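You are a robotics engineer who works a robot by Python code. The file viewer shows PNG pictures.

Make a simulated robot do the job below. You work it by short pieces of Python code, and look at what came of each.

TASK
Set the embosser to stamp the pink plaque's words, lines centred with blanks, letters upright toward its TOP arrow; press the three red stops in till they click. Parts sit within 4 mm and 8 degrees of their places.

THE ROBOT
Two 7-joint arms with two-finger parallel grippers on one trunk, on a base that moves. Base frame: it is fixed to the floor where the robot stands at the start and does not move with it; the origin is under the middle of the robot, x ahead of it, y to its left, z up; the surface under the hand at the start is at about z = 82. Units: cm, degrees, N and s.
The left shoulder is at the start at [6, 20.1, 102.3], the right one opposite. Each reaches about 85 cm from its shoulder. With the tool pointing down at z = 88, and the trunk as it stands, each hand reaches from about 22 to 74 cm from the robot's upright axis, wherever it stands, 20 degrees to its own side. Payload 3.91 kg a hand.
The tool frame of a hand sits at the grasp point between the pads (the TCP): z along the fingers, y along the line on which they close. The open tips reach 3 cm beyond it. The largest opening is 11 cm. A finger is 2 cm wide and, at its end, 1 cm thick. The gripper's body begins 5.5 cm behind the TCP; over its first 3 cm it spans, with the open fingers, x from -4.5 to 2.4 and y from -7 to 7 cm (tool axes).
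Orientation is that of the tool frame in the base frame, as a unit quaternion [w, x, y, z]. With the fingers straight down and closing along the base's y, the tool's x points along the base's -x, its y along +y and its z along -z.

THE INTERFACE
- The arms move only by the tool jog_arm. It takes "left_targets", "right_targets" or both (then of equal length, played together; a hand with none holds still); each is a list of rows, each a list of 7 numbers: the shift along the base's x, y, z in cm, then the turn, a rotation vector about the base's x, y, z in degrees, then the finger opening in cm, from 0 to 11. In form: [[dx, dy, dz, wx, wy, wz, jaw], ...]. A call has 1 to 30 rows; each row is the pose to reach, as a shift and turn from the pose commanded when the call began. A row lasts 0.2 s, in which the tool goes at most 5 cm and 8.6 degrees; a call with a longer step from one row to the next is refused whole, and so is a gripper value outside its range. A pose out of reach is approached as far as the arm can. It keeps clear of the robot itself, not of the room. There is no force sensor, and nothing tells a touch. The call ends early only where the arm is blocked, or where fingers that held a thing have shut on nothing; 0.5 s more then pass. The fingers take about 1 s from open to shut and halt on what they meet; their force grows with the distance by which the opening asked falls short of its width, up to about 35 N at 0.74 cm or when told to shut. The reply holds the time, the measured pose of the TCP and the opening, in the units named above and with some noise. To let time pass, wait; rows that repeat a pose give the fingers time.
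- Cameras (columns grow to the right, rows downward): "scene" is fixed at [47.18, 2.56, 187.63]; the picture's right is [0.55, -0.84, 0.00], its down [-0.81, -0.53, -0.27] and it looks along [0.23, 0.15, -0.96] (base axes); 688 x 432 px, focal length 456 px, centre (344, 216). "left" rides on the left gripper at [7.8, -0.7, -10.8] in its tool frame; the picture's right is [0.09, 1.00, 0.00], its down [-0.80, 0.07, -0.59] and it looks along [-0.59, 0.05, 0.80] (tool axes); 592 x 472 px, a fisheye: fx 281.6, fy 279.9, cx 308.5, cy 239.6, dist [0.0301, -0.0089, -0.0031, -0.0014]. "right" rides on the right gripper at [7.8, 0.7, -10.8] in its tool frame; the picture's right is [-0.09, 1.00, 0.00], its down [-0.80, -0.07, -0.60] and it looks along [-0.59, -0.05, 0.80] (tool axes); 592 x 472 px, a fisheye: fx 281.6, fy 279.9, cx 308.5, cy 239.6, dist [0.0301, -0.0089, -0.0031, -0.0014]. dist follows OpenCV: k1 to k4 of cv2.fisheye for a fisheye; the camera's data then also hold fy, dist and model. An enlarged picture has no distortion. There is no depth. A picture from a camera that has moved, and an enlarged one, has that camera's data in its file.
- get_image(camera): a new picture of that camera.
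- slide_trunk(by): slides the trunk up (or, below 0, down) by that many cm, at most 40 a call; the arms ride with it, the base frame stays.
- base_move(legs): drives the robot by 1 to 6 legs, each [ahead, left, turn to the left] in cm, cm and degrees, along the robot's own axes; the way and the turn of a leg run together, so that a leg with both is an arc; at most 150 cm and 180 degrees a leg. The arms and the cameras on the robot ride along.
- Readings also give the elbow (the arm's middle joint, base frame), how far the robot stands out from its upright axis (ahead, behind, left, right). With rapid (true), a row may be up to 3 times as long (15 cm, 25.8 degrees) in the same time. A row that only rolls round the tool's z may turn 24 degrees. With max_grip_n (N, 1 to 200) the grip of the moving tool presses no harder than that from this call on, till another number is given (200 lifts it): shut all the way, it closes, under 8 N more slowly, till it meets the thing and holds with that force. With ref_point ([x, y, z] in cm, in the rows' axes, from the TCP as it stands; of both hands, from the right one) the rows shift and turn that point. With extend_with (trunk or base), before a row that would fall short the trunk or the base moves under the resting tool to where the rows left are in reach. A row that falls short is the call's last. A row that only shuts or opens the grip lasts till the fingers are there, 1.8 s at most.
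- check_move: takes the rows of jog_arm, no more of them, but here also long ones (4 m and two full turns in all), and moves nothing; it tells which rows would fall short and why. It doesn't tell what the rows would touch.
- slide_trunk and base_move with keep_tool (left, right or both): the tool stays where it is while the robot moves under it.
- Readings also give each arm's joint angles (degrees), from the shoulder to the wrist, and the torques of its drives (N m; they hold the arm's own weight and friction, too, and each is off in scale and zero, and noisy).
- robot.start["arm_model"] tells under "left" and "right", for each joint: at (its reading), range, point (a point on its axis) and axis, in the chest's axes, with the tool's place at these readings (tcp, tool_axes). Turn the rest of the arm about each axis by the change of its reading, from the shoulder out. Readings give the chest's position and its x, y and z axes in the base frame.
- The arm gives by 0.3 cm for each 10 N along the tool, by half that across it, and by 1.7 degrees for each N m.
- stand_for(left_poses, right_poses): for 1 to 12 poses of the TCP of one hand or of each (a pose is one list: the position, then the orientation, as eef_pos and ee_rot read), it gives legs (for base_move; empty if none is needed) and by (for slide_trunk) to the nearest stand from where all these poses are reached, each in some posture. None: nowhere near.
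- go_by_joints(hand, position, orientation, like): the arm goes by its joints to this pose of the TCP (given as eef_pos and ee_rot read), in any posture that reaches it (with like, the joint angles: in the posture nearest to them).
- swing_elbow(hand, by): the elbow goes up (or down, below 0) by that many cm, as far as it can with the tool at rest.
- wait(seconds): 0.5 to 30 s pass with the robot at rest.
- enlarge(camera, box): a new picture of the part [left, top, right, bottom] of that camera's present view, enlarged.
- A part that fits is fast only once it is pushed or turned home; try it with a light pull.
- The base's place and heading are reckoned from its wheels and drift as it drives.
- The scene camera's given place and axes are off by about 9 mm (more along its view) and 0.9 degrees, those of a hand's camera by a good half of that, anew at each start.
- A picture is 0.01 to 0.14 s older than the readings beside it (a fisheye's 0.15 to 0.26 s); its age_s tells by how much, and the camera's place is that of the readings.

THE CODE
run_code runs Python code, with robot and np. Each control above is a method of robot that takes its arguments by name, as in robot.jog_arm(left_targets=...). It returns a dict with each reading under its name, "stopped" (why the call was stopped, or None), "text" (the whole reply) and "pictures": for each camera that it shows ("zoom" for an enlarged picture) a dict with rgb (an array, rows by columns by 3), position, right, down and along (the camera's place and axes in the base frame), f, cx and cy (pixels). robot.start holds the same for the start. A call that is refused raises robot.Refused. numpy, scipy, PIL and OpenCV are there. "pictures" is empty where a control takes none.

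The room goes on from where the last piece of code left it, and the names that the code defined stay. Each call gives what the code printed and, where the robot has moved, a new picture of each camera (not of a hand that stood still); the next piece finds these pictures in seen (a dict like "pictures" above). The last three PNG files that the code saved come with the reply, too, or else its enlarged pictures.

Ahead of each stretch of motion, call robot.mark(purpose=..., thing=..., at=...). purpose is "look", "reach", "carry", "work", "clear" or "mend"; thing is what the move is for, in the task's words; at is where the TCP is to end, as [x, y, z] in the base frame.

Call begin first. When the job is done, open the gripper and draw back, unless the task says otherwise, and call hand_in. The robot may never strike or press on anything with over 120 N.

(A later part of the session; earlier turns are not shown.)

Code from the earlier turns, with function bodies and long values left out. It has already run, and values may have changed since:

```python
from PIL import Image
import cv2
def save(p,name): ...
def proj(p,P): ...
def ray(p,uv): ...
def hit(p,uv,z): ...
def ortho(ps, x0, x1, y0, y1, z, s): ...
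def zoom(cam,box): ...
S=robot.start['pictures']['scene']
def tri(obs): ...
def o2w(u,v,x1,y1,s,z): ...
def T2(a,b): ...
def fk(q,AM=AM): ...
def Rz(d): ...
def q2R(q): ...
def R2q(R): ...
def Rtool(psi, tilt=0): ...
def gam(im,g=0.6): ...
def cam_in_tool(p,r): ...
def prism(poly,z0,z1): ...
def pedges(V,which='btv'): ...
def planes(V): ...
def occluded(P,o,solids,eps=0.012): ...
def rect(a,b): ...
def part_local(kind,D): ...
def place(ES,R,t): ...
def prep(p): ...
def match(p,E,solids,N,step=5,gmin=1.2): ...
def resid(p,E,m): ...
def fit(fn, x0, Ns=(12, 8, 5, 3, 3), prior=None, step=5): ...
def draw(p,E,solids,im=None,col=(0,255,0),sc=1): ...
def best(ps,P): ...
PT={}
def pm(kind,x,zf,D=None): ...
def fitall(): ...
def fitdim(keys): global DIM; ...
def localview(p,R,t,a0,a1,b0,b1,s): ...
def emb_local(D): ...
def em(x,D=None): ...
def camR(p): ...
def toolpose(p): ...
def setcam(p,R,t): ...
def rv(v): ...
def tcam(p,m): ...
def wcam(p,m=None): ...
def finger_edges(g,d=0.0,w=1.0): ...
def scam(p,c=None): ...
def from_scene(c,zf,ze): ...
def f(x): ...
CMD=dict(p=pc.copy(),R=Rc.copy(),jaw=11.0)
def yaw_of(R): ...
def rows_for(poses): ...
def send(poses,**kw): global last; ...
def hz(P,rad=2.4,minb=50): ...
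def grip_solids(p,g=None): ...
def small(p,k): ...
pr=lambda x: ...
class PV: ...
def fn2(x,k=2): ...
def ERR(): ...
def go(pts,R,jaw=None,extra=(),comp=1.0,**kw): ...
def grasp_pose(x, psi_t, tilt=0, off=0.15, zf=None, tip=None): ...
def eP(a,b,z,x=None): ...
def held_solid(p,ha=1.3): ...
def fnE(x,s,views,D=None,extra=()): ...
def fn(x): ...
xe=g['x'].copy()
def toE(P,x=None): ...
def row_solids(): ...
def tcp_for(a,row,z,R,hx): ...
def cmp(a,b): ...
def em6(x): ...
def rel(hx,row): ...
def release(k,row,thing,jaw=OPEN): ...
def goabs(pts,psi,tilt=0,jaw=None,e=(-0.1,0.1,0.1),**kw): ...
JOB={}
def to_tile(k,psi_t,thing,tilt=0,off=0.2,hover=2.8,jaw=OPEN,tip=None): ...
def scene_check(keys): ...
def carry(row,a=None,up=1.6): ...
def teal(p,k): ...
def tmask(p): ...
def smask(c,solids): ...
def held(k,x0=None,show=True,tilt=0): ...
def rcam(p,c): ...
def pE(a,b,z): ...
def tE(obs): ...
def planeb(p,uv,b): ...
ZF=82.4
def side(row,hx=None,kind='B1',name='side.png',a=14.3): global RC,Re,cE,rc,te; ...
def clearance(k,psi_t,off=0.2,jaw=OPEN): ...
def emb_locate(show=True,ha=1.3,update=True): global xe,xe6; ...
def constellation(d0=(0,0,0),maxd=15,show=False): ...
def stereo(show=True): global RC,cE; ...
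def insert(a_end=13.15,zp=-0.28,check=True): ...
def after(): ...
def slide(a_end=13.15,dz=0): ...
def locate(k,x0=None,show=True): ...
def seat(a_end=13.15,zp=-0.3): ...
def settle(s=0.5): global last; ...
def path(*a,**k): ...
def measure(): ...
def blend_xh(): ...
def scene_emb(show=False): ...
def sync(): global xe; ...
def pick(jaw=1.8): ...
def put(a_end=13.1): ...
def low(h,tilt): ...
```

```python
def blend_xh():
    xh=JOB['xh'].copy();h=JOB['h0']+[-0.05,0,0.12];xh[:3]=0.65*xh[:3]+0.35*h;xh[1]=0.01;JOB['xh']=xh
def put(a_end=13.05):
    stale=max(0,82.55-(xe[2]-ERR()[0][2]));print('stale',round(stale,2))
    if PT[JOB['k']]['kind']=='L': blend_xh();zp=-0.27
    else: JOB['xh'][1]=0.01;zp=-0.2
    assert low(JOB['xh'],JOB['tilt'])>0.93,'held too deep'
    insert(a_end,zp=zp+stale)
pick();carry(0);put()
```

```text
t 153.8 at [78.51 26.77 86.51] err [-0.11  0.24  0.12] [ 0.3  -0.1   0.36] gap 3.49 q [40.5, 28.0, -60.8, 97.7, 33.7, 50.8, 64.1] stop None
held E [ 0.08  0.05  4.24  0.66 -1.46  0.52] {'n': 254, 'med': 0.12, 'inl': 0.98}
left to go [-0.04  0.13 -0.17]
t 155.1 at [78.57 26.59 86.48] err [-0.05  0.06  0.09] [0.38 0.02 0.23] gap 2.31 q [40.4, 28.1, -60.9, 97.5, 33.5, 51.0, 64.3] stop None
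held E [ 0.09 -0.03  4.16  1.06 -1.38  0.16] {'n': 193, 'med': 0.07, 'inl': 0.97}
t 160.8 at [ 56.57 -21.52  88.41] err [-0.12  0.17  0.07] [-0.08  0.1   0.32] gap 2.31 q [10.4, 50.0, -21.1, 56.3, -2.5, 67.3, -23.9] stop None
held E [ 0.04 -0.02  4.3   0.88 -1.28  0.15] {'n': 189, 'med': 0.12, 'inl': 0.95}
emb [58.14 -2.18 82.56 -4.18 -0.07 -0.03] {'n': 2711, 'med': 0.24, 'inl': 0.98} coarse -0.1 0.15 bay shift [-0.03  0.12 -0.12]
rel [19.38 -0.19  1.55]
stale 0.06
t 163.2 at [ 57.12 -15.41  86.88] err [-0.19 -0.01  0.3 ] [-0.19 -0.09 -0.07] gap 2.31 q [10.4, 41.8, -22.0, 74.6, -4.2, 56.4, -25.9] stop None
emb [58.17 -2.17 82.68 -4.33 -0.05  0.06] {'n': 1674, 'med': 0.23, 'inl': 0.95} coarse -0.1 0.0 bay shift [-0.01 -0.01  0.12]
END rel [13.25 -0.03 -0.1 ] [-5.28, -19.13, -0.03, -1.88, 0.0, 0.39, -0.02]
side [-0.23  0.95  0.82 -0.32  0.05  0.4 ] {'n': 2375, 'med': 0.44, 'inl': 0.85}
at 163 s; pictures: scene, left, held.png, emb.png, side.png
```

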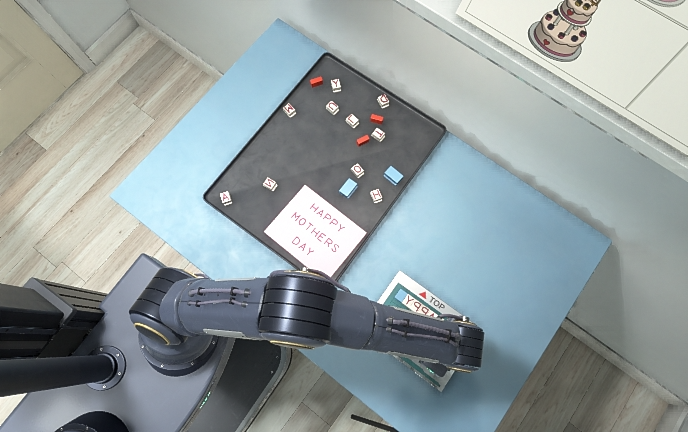

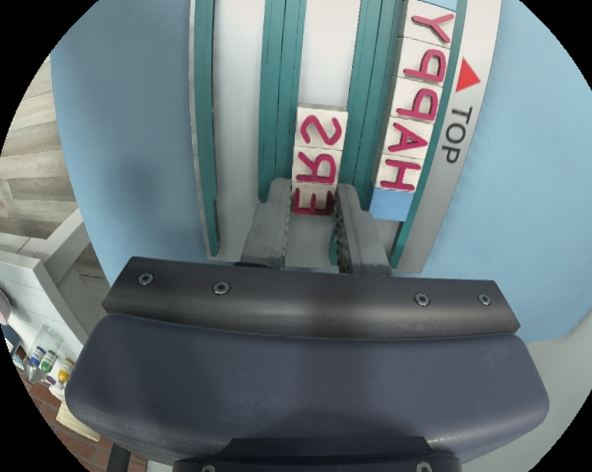

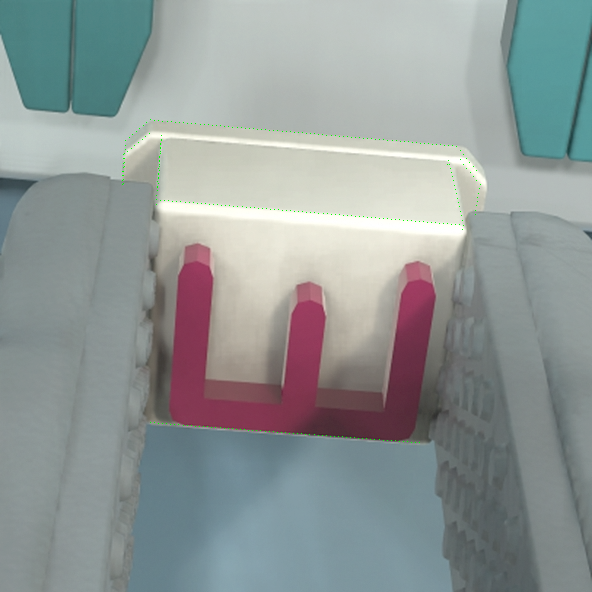

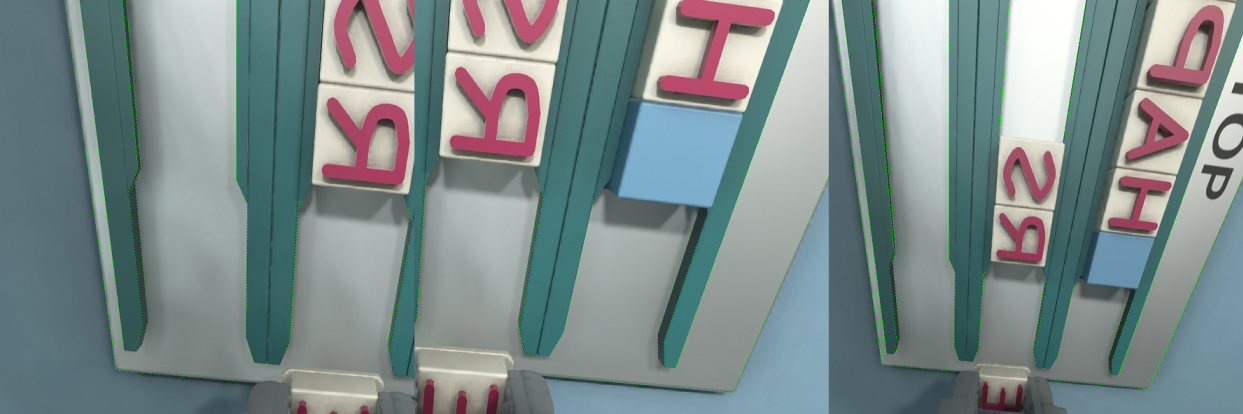

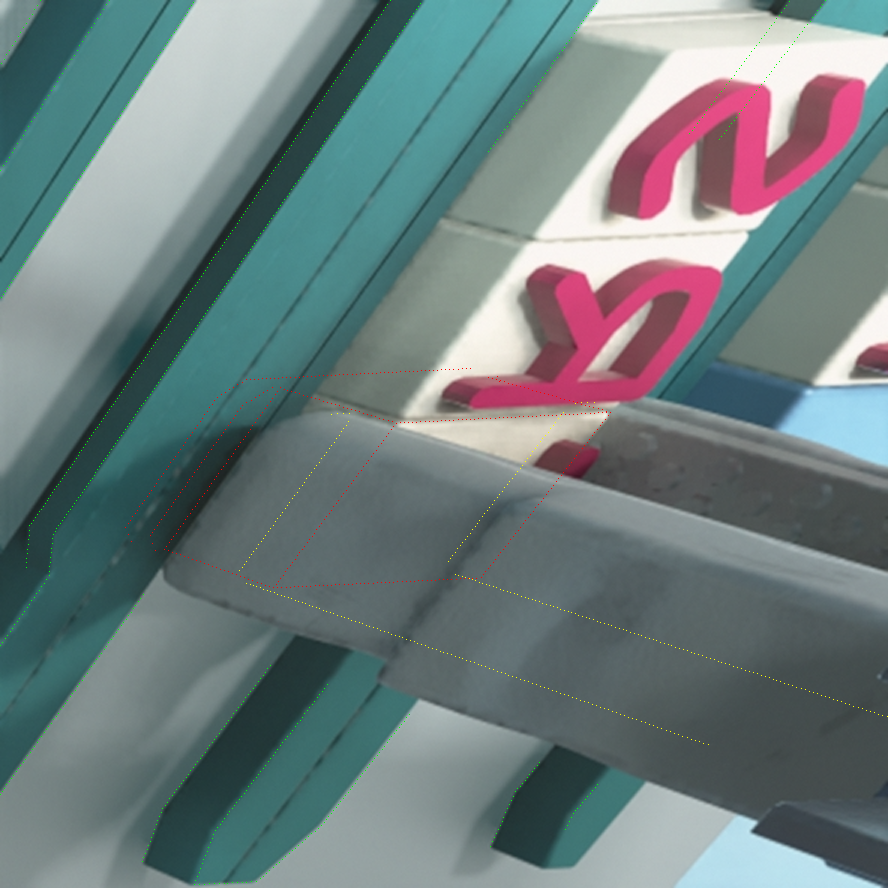

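```python
def pick(jaw=1.8):
    k=JOB['k'];x4=JOB['x4'];assert abs(x4[3]-ZF)<0.6 and JOB['q']['n']>150 and JOB['q']['inl']>0.72 and np.linalg.norm(x4[:2]-PT[k]['x'][:2])<0.7,'poor fit'
    zf=max(x4[3],82.25)
    P,R=grasp_pose(x4,x4[2]+JOB['dpsi'],JOB['tilt'],JOB['off'],zf=zf,tip=JOB['tip'])
    robot.mark(purpose='reach',thing=JOB['thing'],at=P.tolist())
    r=send(go([P+[0,0,1.5],P-[0,0,0.05]],R,blend=0.6,acc=0.6))
    want=R.T@(np.r_[x4[:2],zf+0.03]-P)
    xh,q=held(k,np.r_[want,0,0,0],tilt=JOB['tilt']);d=R@(xh[:3]-want);print('left to go',d.round(2))
    assert np.linalg.norm(d)<0.7 and q['inl']>0.75,'check before closing'
    rows=[]
    if d[2]>0.1 or d[2]<-0.22 or np.linalg.norm(d[:2])>0.32: rows=[(CMD['p']+d*[1,1,1 if d[2]>0 else 0.7],CMD['R'],CMD['jaw']-0.4)]
    r=send(rows+[((rows[0][0] if rows else CMD['p']),CMD['R'],jaw)])
    assert abs(r['left_finger_gap']-(2.9 if PT[k]['kind']=='stop' else 2.3))<0.25,'bad grip'
    xh,q=held(k,np.r_[(want if rows else xh[:3])*[1,0,1],0,0,0],tilt=JOB['tilt']);JOB['h0']=xh[:3]
scene_check(['H1'])
release('E',0,'letter E')
to_tile('H1',53,'letter H',off=0.25,hover=2.5)
scene_emb();sync()
pick();carry(0);put()
```

```text
scene H1 [0.   0.01 0.06] {'n': 91, 'med': 0.23, 'inl': 0.92}
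t 164.1 at [ 57.15 -15.41  86.65] err [-0.16 -0.02  0.08] [ 0.19  0.27 -0.02] gap 3.48 q [10.7, 42.0, -21.8, 74.4, -4.1, 56.9, -26.2] stop None
t 167.0 at [79.92 12.69 88.97] err [-0.15  0.21  0.07] [ 0.13 -0.09  0.13] gap 3.48 q [40.0, 26.5, -38.1, 84.3, 12.1, 55.1, -21.7] stop None
H1 was [79.76 12.73 53.3 ] is [79.83 12.99 53.26 82.42] {'n': 275, 'med': 0.24, 'inl': 0.84}
scene emb [57.89 -2.81 -4.31] {'n': 1913, 'med': 0.21, 'inl': 0.98} moved since start [-0.28  0.67  1.04]
t 168.7 at [80.03 12.7  86.62] err [-0.15  0.07  0.22] [ 0.23 -0.21  0.22] gap 3.48 q [41.6, 28.9, -37.0, 85.0, 13.7, 52.1, -22.8] stop None
held H1 [ 0.25  0.1   4.27  0.61 -1.61  0.22] {'n': 278, 'med': 0.09, 'inl': 0.96}
left to go [ 0.07  0.08 -0.2 ]
t 170.1 at [79.98 12.61 86.56] err [-0.19 -0.02  0.17] [0.08 0.25 0.29] gap 2.29 q [42.1, 29.2, -36.7, 84.3, 14.1, 53.0, -23.1] stop None
held H1 [ 0.26 -0.02  4.26  0.75 -1.91  0.34] {'n': 211, 'med': 0.08, 'inl': 0.97}
t 173.5 at [ 56.62 -21.93  88.46] err [-0.03 -0.09  0.02] [-0.02  0.    0.1 ] gap 2.29 q [9.9, 50.9, -22.6, 54.9, -1.0, 68.2, -24.8] stop None
held H1 [ 0.19 -0.02  4.45  0.8  -1.62  0.31] {'n': 207, 'med': 0.14, 'inl': 0.96}
emb [58.16 -2.23 82.62 -4.31  0.04 -0.05] {'n': 2658, 'med': 0.22, 'inl': 0.98} coarse -0.0 0.15 bay shift [ 0.03  0.14 -0.06]
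rel [19.57 -0.08  1.38]
stale 0
t 175.9 at [ 57.07 -15.34  87.03] err [-0.11  0.02  0.26] [-0.06  0.12  0.12] gap 2.29 q [9.5, 41.8, -23.6, 74.6, -2.8, 56.9, -26.7] stop None
emb [58.08 -2.17 82.73 -4.47 -0.08 -0.08] {'n': 1905, 'med': 0.25, 'inl': 0.94} coarse -0.25 -0.1 bay shift [-0.06 -0.13  0.1 ]
END rel [13.02  0.02 -0.12] [-5.61, -22.51, -0.45, -3.12, -0.15, 0.01, -0.01]
side [-0.28  0.95  0.88 -0.43  0.07  0.49] {'n': 2259, 'med': 0.44, 'inl': 0.85}
at 176 s; pictures: scene, held.png, emb.png, side.png
```

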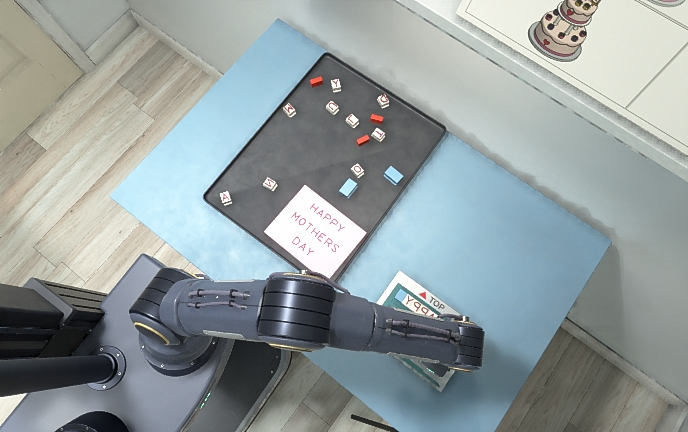

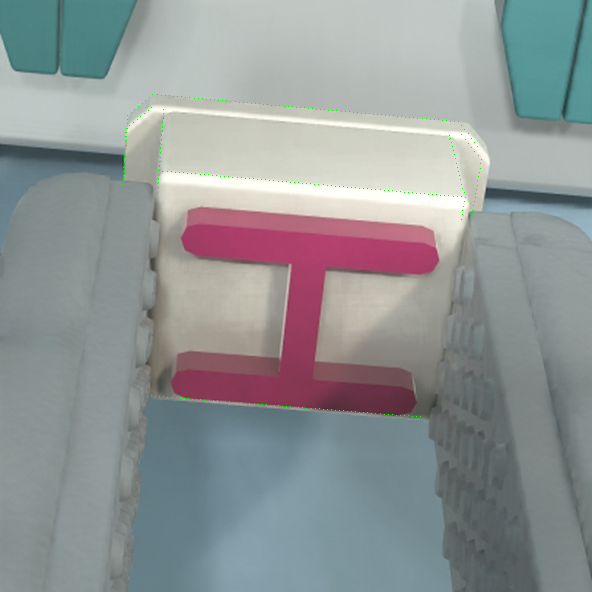

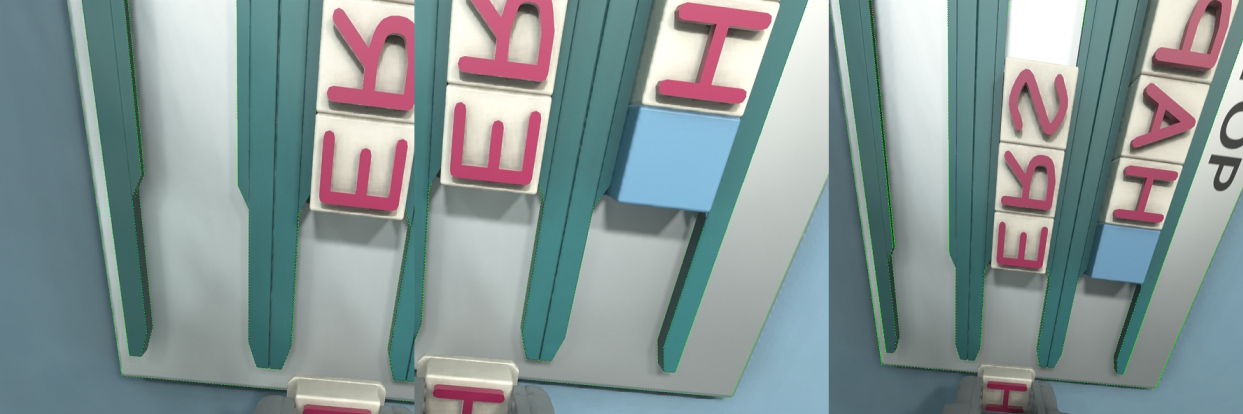

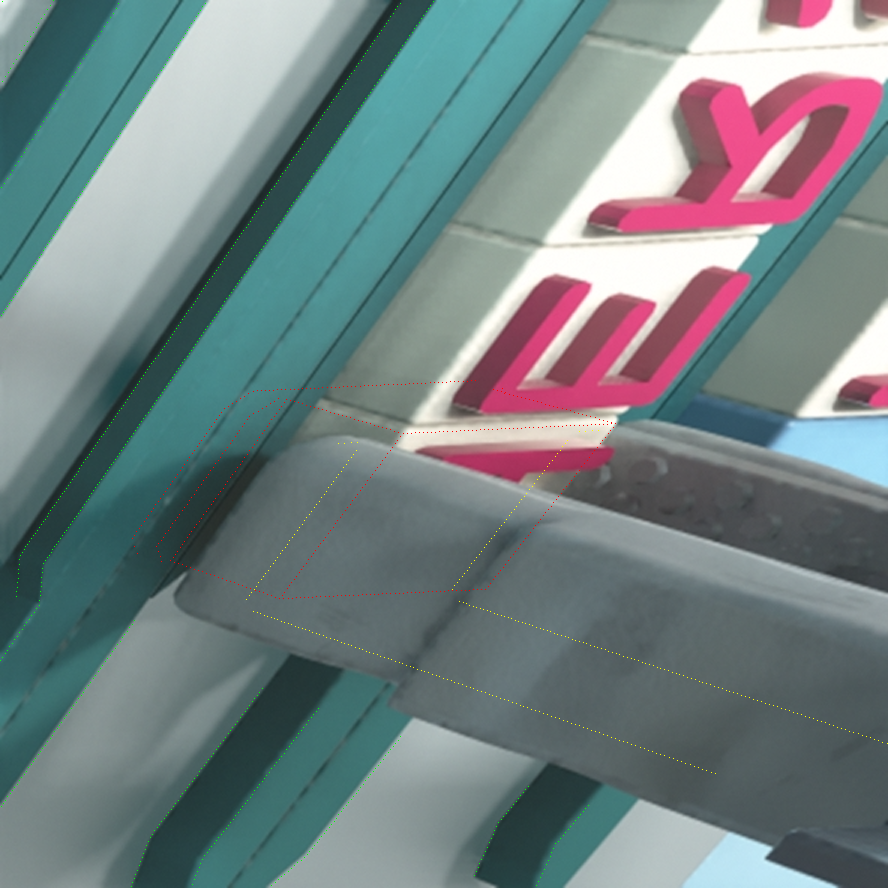

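```python
def pick(jaw=1.8):
    k=JOB['k'];x4=JOB['x4'];assert abs(x4[3]-ZF)<0.6 and JOB['q']['n']>150 and JOB['q']['inl']>0.72 and np.linalg.norm(x4[:2]-PT[k]['x'][:2])<0.7,'poor fit'
    zf=max(x4[3],82.25)
    P,R=grasp_pose(x4,x4[2]+JOB['dpsi'],JOB['tilt'],JOB['off'],zf=zf,tip=JOB['tip'])
    robot.mark(purpose='reach',thing=JOB['thing'],at=P.tolist())
    r=send(go([P+[0,0,1.5],P-[0,0,0.13]],R,blend=0.6,acc=0.6))
    want=R.T@(np.r_[x4[:2],zf+0.03]-P)
    xh,q=held(k,np.r_[want,0,0,0],tilt=JOB['tilt']);d=R@(xh[:3]-want);print('left to go',d.round(2))
    assert np.linalg.norm(d)<0.7 and q['inl']>0.75,'check before closing'
    rows=[]
    if d[2]>0.09 or d[2]<-0.17 or np.linalg.norm(d[:2])>0.32: rows=[(CMD['p']+d*[1,1,1 if d[2]>0 else 0.7],CMD['R'],CMD['jaw']-0.4)]
    r=send(rows+[((rows[0][0] if rows else CMD['p']),CMD['R'],jaw)])
    assert abs(r['left_finger_gap']-(2.9 if PT[k]['kind']=='stop' else 2.3))<0.25,'bad grip'
    xh,q=held(k,np.r_[(want if rows else xh[:3])*[1,0,1],0,0,0],tilt=JOB['tilt']);JOB['h0']=xh[:3]
scene_check(['T','s2','s3'])
release('H1',0,'letter H')
to_tile('T',84,'letter T',off=0.2,hover=2.6)
scene_emb();sync()
pick();carry(0);put()
```

```text
scene T [-0.01  0.01  0.14] {'n': 87, 'med': 0.52, 'inl': 0.98}
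scene s2 [-0.    0.01  0.07] {'n': 67, 'med': 0.57, 'inl': 0.99}
scene s3 [-0.    0.01 -0.12] {'n': 69, 'med': 0.32, 'inl': 0.99}
t 176.9 at [ 57.11 -15.35  87.02] err [-0.08  0.01  0.26] [0.01 0.17 0.14] gap 3.49 q [9.5, 41.9, -23.6, 74.5, -2.8, 57.1, -26.7] stop None
t 180.8 at [93.62 20.54 88.91] err [-0.07  0.1  -0.09] [ 0.07 -0.11 -0.01] gap 3.49 q [64.2, 42.5, -37.9, 50.3, 25.5, 73.3, -5.9] stop None
T was [ 93.78  20.52 -95.81] is [ 93.72  20.54 -95.66  82.37] {'n': 251, 'med': 0.17, 'inl': 0.96}
scene emb [57.86 -2.78 -4.54] {'n': 1889, 'med': 0.19, 'inl': 0.99} moved since start [-0.3   0.7   0.81]
t 182.0 at [93.52 20.57 86.67] err [-0.07  0.1   0.25] [ 0.14 -0.2  -0.09] gap 3.49 q [64.7, 44.4, -37.2, 51.5, 26.1, 70.4, -6.4] stop None
held T [-0.2  -0.04  4.37  0.52 -1.62  0.04] {'n': 170, 'med': 0.07, 'inl': 0.99}
left to go [ 0.   -0.04 -0.3 ]
t 183.3 at [93.57 20.56 86.28] err [-0.02  0.14  0.07] [ 0.26 -0.02  0.29] gap 2.3 q [64.6, 44.7, -37.3, 51.3, 26.1, 70.4, -5.8] stop None
held T [-0.18  0.    4.04 -0.13 -1.85  0.16] {'n': 162, 'med': 0.06, 'inl': 0.98}
t 187.1 at [ 56.49 -21.57  88.27] err [-0.06  0.16  0.05] [ 0.08  0.21 -0.12] gap 2.3 q [-3.8, 60.4, -60.2, 56.1, 33.9, 71.9, 138.4] stop None
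held T [-0.23 -0.    4.22 -0.4   0.43  0.14] {'n': 156, 'med': 0.17, 'inl': 0.97}
emb [58.18 -2.11 82.47 -4.53 -0.29  0.15] {'n': 503, 'med': 0.1, 'inl': 0.96} coarse 0.05 0.15 bay shift [-0.06  0.17 -0.21]
rel [19.28 -0.16  1.59]
stale 0.13
t 189.5 at [ 57.11 -15.42  86.78] err [-0.1   0.1   0.31] [-0.02  0.15  0.17] gap 2.3 q [-8.5, 55.1, -62.3, 74.2, 34.5, 62.4, 130.8] stop None
emb [58.13 -2.09 82.71 -4.48 -0.13  0.12] {'n': 1114, 'med': 0.41, 'inl': 0.91} coarse -0.0 -0.05 bay shift [-0.02 -0.04  0.24]
END rel [13.14  0.01 -0.13] [-5.19, -18.4, -2.75, -1.65, -0.33, 0.15, -0.03]
side [-1.64  1.29  1.84 -0.18 -0.74  0.6 ] {'n': 1578, 'med': 0.28, 'inl': 0.76}
at 190 s; pictures: scene, left, held.png, emb.png, side.png
```

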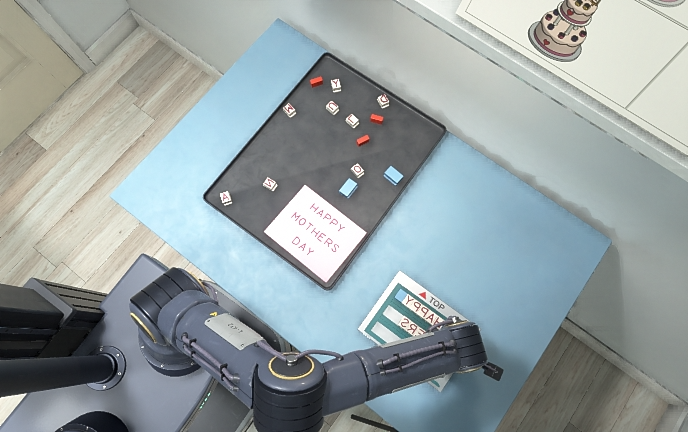

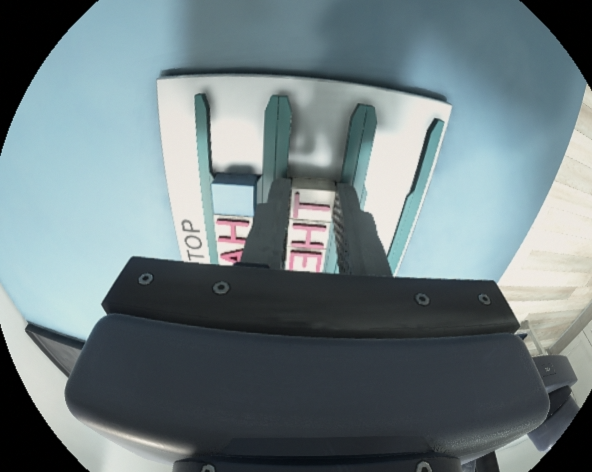

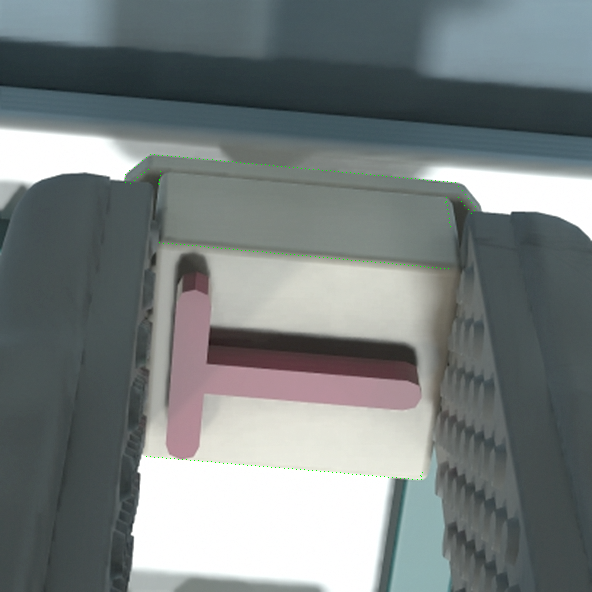

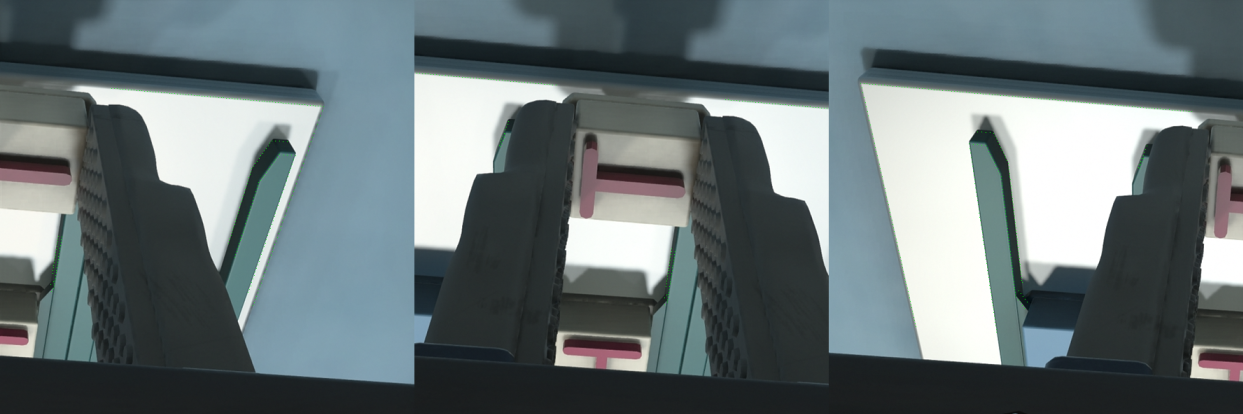

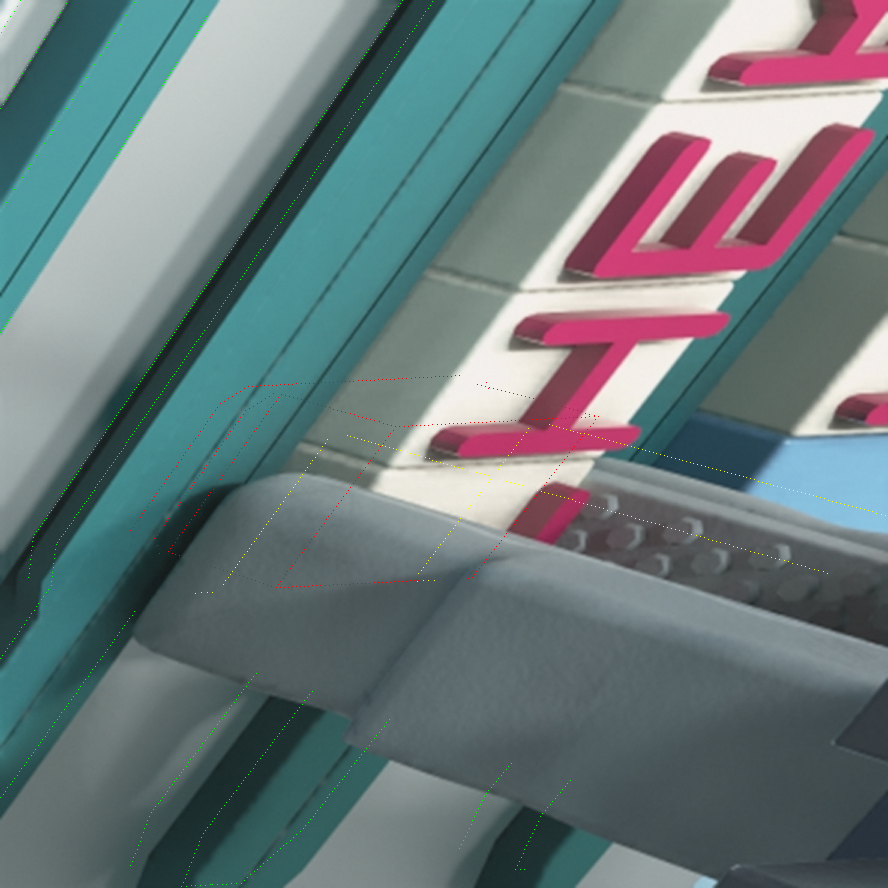

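```python
scene_check(['O'])
release('T',0,'letter T')
to_tile('O',71,'letter O',off=0.25,hover=2.5)
scene_emb();sync()
pick();carry(0);put()
```

```text
scene O [-0.    0.01 -0.05] {'n': 89, 'med': 0.46, 'inl': 0.92}
t 190.5 at [ 57.07 -15.45  86.45] err [-0.15  0.08 -0.02] [0.13 0.22 0.17] gap 3.52 q [-8.4, 55.3, -62.2, 74.3, 34.5, 62.2, 130.7] stop None
t 194.3 at [83.25 19.86 88.98] err [0.04 0.08 0.08] [-0.02  0.17  0.18] gap 3.52 q [49.3, 27.4, -40.7, 81.9, 18.3, 57.5, -17.1] stop None
O was [82.88 19.96 71.01] is [82.82 20.12 71.05 82.44] {'n': 255, 'med': 0.27, 'inl': 0.84}
scene emb [57.86 -2.77 -4.57] {'n': 1808, 'med': 0.19, 'inl': 0.98} moved since start [-0.3   0.7   0.78]
t 195.6 at [82.83 20.01 86.46] err [-0.18  0.05  0.13] [0.29 0.02 0.39] gap 3.52 q [50.1, 29.1, -39.8, 84.2, 19.4, 53.4, -18.1] stop None
held O [-0.15  0.05  4.23  0.71 -1.64  0.29] {'n': 243, 'med': 0.1, 'inl': 0.98}
left to go [ 0.39 -0.08 -0.16]
t 197.0 at [83.31 19.86 86.45] err [-0.1  -0.02  0.23] [ 0.13 -0.01 -0.04] gap 2.3 q [50.7, 29.8, -39.4, 83.1, 19.7, 53.7, -18.5] stop None
held O [ 0.41 -0.02  4.07  0.94 -1.7   0.2 ] {'n': 220, 'med': 0.1, 'inl': 0.98}
t 200.8 at [ 56.5  -21.89  88.34] err [-0.02  0.06  0.09] [-0.18  0.08  0.21] gap 2.3 q [10.5, 50.7, -21.1, 55.3, -2.3, 67.6, -24.2] stop None
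held O [ 0.4  -0.03  4.12  1.05 -1.66  0.2 ] {'n': 220, 'med': 0.16, 'inl': 0.97}
emb [58.08 -2.1  82.72 -4.53 -0.04 -0.02] {'n': 2669, 'med': 0.22, 'inl': 0.99} coarse -0.05 0.1 bay shift [-0.06  0.09  0.04]
rel [19.47 -0.04  1.5 ]
stale 0
t 203.2 at [ 56.76 -15.62  86.77] err [-0.28 -0.08  0.26] [-0.31  0.02  0.22] gap 2.3 q [9.2, 42.2, -23.6, 74.7, -2.7, 56.4, -26.6] stop None
emb [57.95 -2.29 82.66 -4.99  0.02 -0.15] {'n': 1812, 'med': 0.25, 'inl': 0.96} coarse 0.3 -0.2 bay shift [ 0.2  -0.25 -0.06]
END rel [13.02 -0.02 -0.03] [-5.97, -19.31, -0.17, -1.59, 0.03, 0.38, 0.06]
side [ 0.23  0.87  0.61 -0.45 -0.07  0.44] {'n': 1577, 'med': 0.41, 'inl': 0.73}
at 203 s; pictures: scene, left, held.png, emb.png, side.png
```

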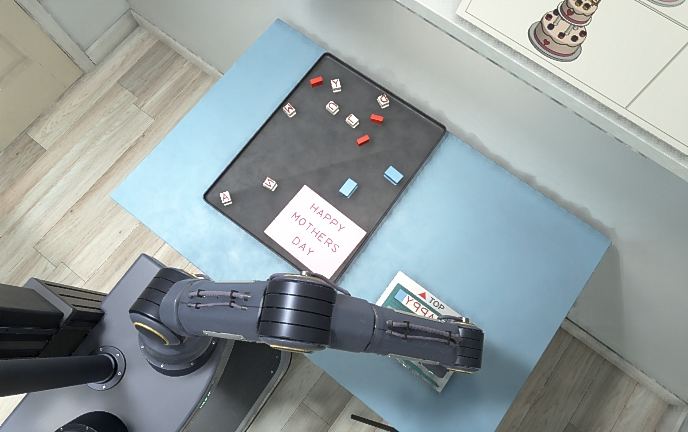

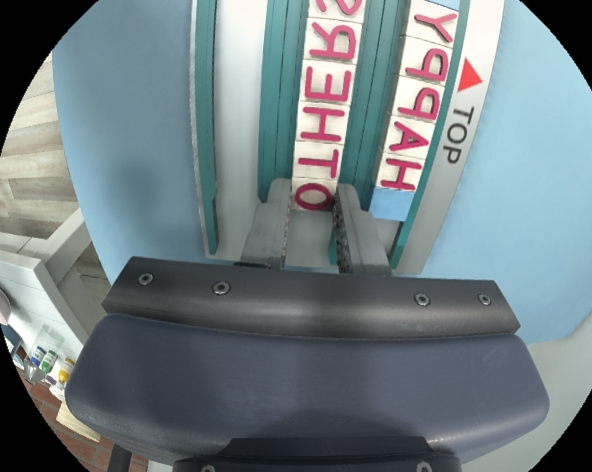

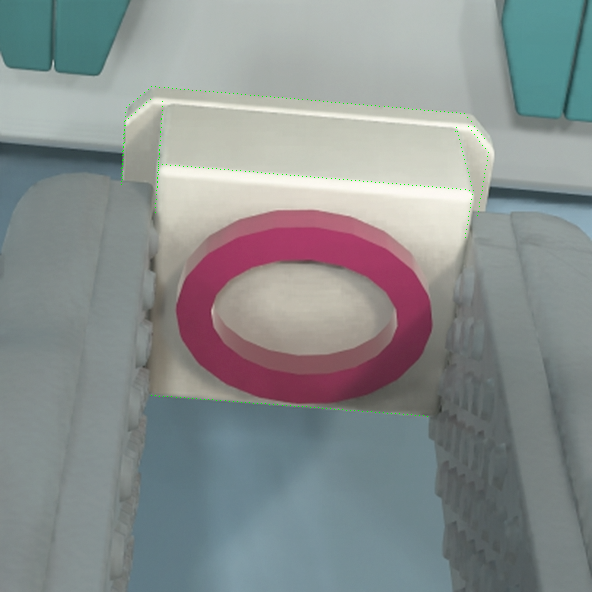

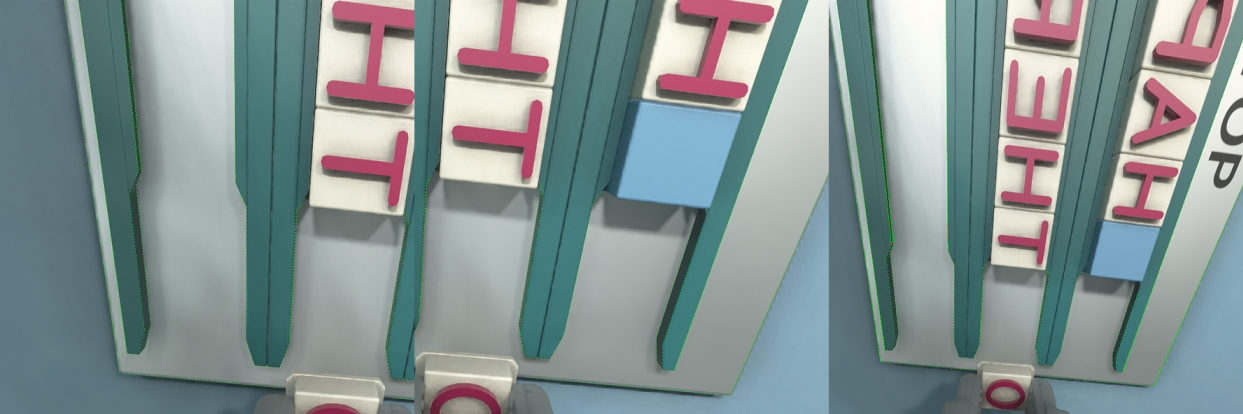

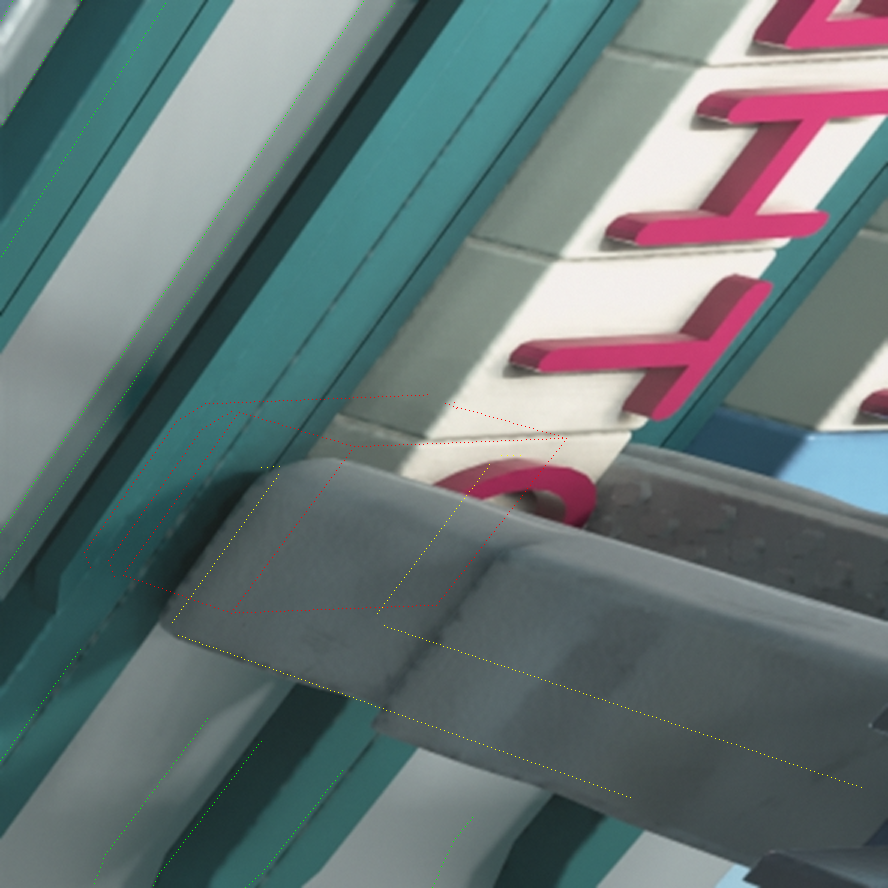

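```python
scene_check(['M'])
uv=proj(scam(S),[87,44,83]);szM=zoom('scene',[uv[0]-48,uv[1]-30,uv[0]+48,uv[1]+30])
release('O',0,'letter O')
to_tile('M',74,'letter M',off=0.15,hover=2.5,jaw=3.15)
scene_emb();sync()
x4=JOB['x4'];p=hz([x4[0]-1,x4[1]+1.5,ZF+1],5);P,R=grasp_pose(x4,x4[2],0,0.15);ims=[]
for c in (wcam(p),scam(szM)):
    im=gam(ortho(c,x4[0]-6,x4[0]+4,x4[1]-3,x4[1]+5,x4[3]+1.0,70),0.7).copy()
    for s in(-1,1):
        Q=np.array([P+R@[a,s*b,3] for a,b in((-1,1.58),(1,1.58),(1,2.58),(-1,2.58))])
        cv2.polylines(im,[(np.c_[(x4[1]+5-Q[:,1]),(x4[0]+4-Q[:,0])]*70).round().astype(np.int32)],True,(0,255,0))
    ims.append(im);print(c['position'])
Image.fromarray(np.hstack(ims)).save('a.png')
```

```text
scene M [-0.    0.01  0.14] {'n': 86, 'med': 0.32, 'inl': 0.98}
t 204.0 at [ 56.95 -15.54  86.7 ] err [-0.09  0.    0.19] [-0.09 -0.01  0.27] gap 3.47 q [9.2, 42.2, -23.7, 75.0, -2.7, 56.0, -26.6] stop None
t 208.3 at [87.52 43.26 89.07] err [-0.05  0.19  0.17] [-0.16 -0.06  0.07] gap 3.2 q [81.4, 34.6, -43.9, 70.5, 35.1, 67.1, -49.0] stop None
M was [  87.62   43.13 -105.97] is [  87.55   43.13 -106.09   82.53] {'n': 247, 'med': 0.26, 'inl': 0.91}
scene emb [57.82 -2.72 -4.96] {'n': 1819, 'med': 0.17, 'inl': 0.98} moved since start [-0.35  0.76  0.39]
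[ 80.073  44.464 100.155]
[ 46.878   1.252 187.409]
at 208 s; pictures: scene, left, loc.png, a.png
```

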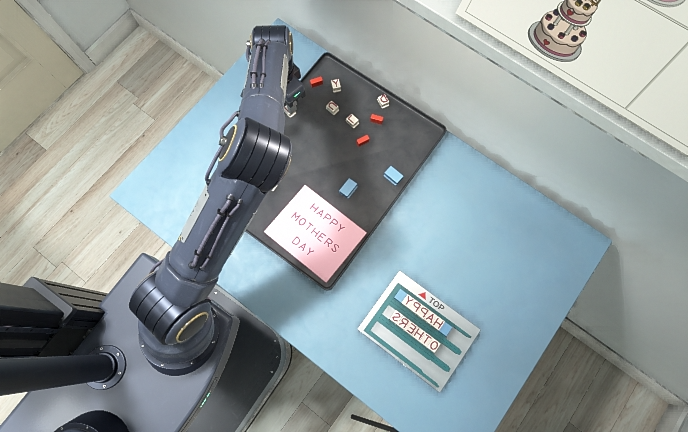

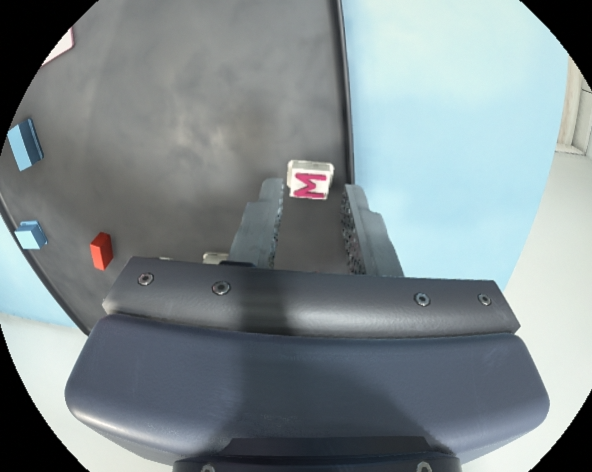

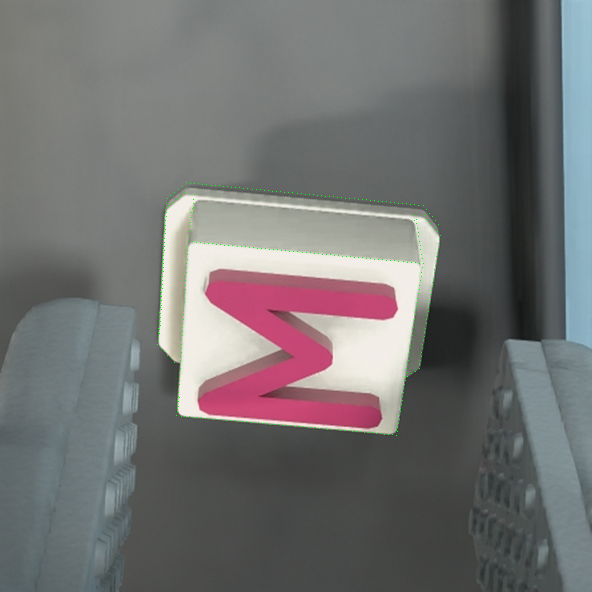

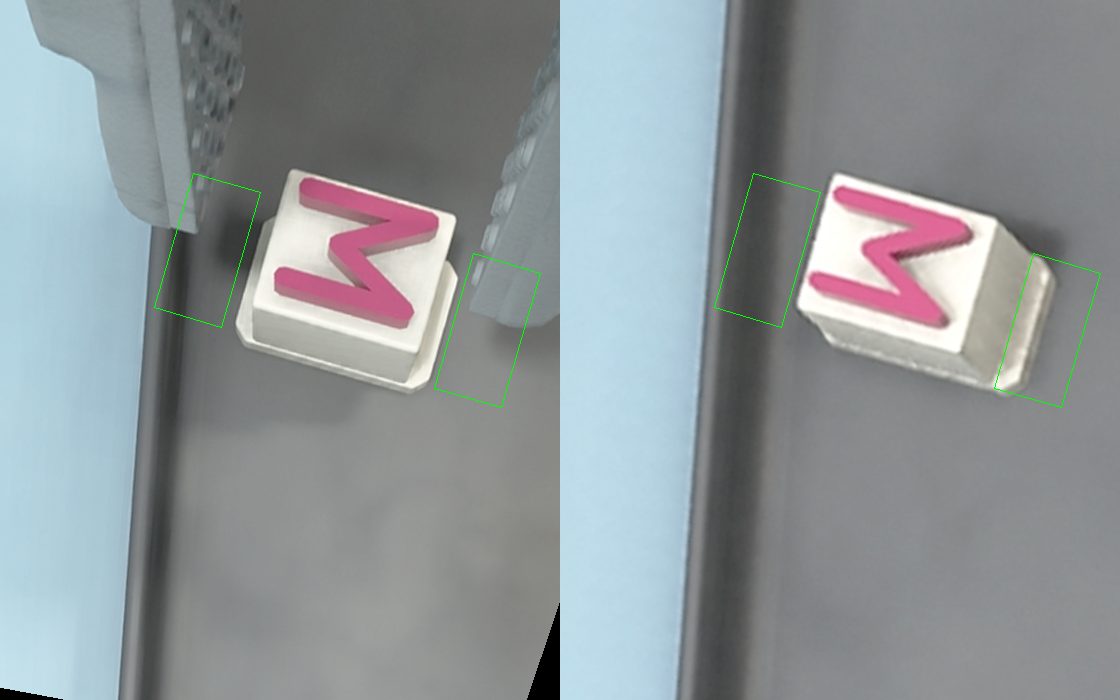

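```python
JOB['x4']=JOB['x4']+np.r_[-0.15*Rtool(74)[:2,1],0,0];JOB['tip']=1.13
pick();carry(0)
```

```text
t 209.6 at [87.26 42.92 86.53] err [-0.16  0.08  0.17] [0.02 0.27 0.25] gap 3.2 q [81.2, 36.4, -43.1, 72.0, 35.7, 64.0, -49.3] stop None
held M [-0.42  0.06  4.34  0.64 -2.26  0.28] {'n': 229, 'med': 0.1, 'inl': 0.96}
left to go [ 0.28 -0.01 -0.24]
t 211.1 at [87.58 43.05 86.54] err [-0.12  0.23  0.34] [0.15 0.04 0.37] gap 2.31 q [81.4, 36.8, -43.0, 71.5, 35.9, 63.9, -49.2] stop None
held M [-0.34  0.03  4.4  -0.01  2.13 -0.02] {'n': 158, 'med': 0.09, 'inl': 0.96}
t 215.6 at [ 56.11 -21.59  88.6 ] err [-0.24  0.23  0.02] [ 0.26  0.04 -0.12] gap 2.31 q [-5.5, 62.1, -65.2, 56.3, 38.4, 73.6, 136.3] stop None
held M [-0.22 -0.01  4.17  0.14 -0.9   0.18] {'n': 159, 'med': 0.11, 'inl': 0.94}
emb [58.02 -2.09 82.57 -4.8  -0.25  0.24] {'n': 501, 'med': 0.11, 'inl': 0.95} coarse 0.05 0.1 bay shift [-0.01  0.11 -0.11]
rel [19.34 -0.27  1.87]
at 216 s; pictures: scene, left, held.png, emb.png
```

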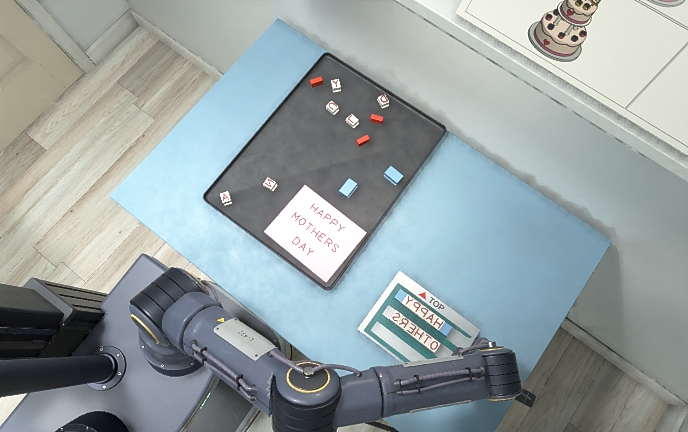

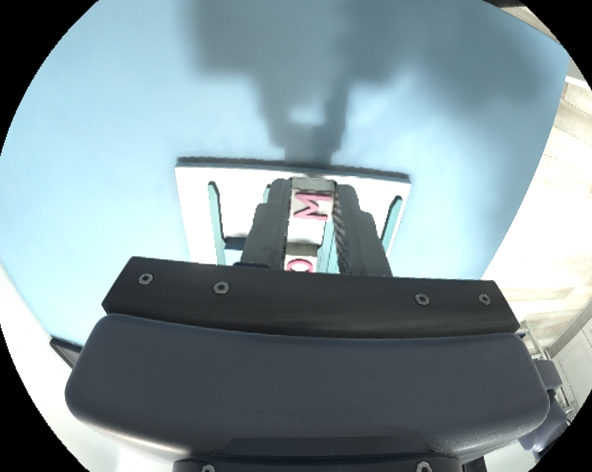

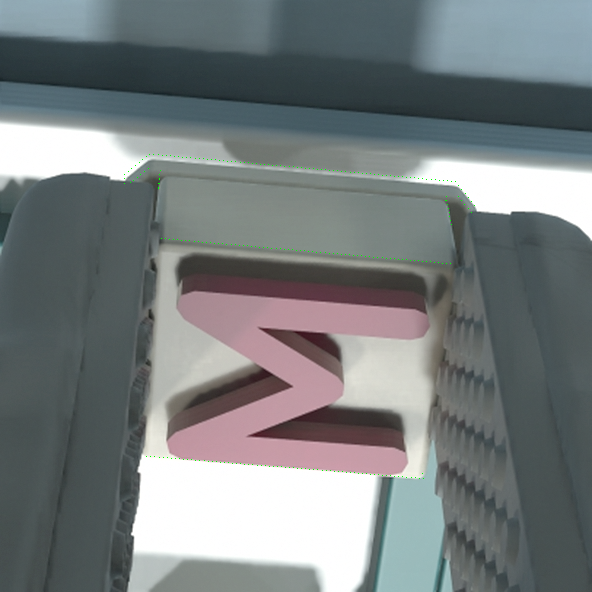

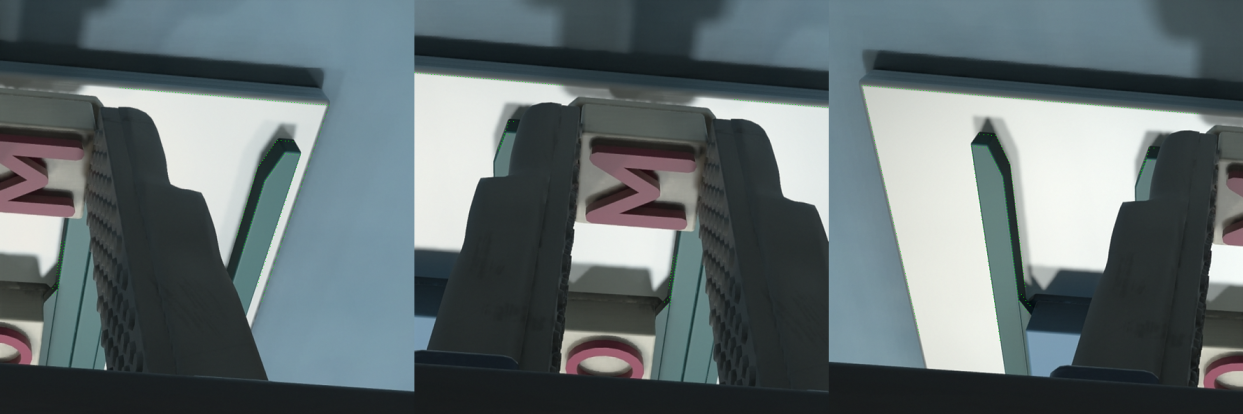

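```python
JOB['xh'][:3]=[-0.26,0.01,4.26]
insert(12.92,zp=-0.28)
```

```text
t 218.1 at [ 56.88 -15.7   86.88] err [-0.29 -0.22  0.36] [-0.1   0.19 -0.11] gap 2.31 q [-10.0, 57.5, -66.8, 73.8, 39.1, 64.4, 128.0] stop None
emb [57.97 -2.15 82.64 -4.84 -0.21  0.  ] {'n': 1097, 'med': 0.42, 'inl': 0.9} coarse 0.1 -0.05 bay shift [ 0.06 -0.06  0.07]
END rel [13.34  0.04 -0.02] [-4.62, -16.82, -3.12, -0.98, -0.72, 0.25, 0.06]
side [ 0.17  0.84  0.59 -1.07 -0.16  0.44] {'n': 1121, 'med': 0.61, 'inl': 0.74}
at 218 s; pictures: scene, left, side.png
```

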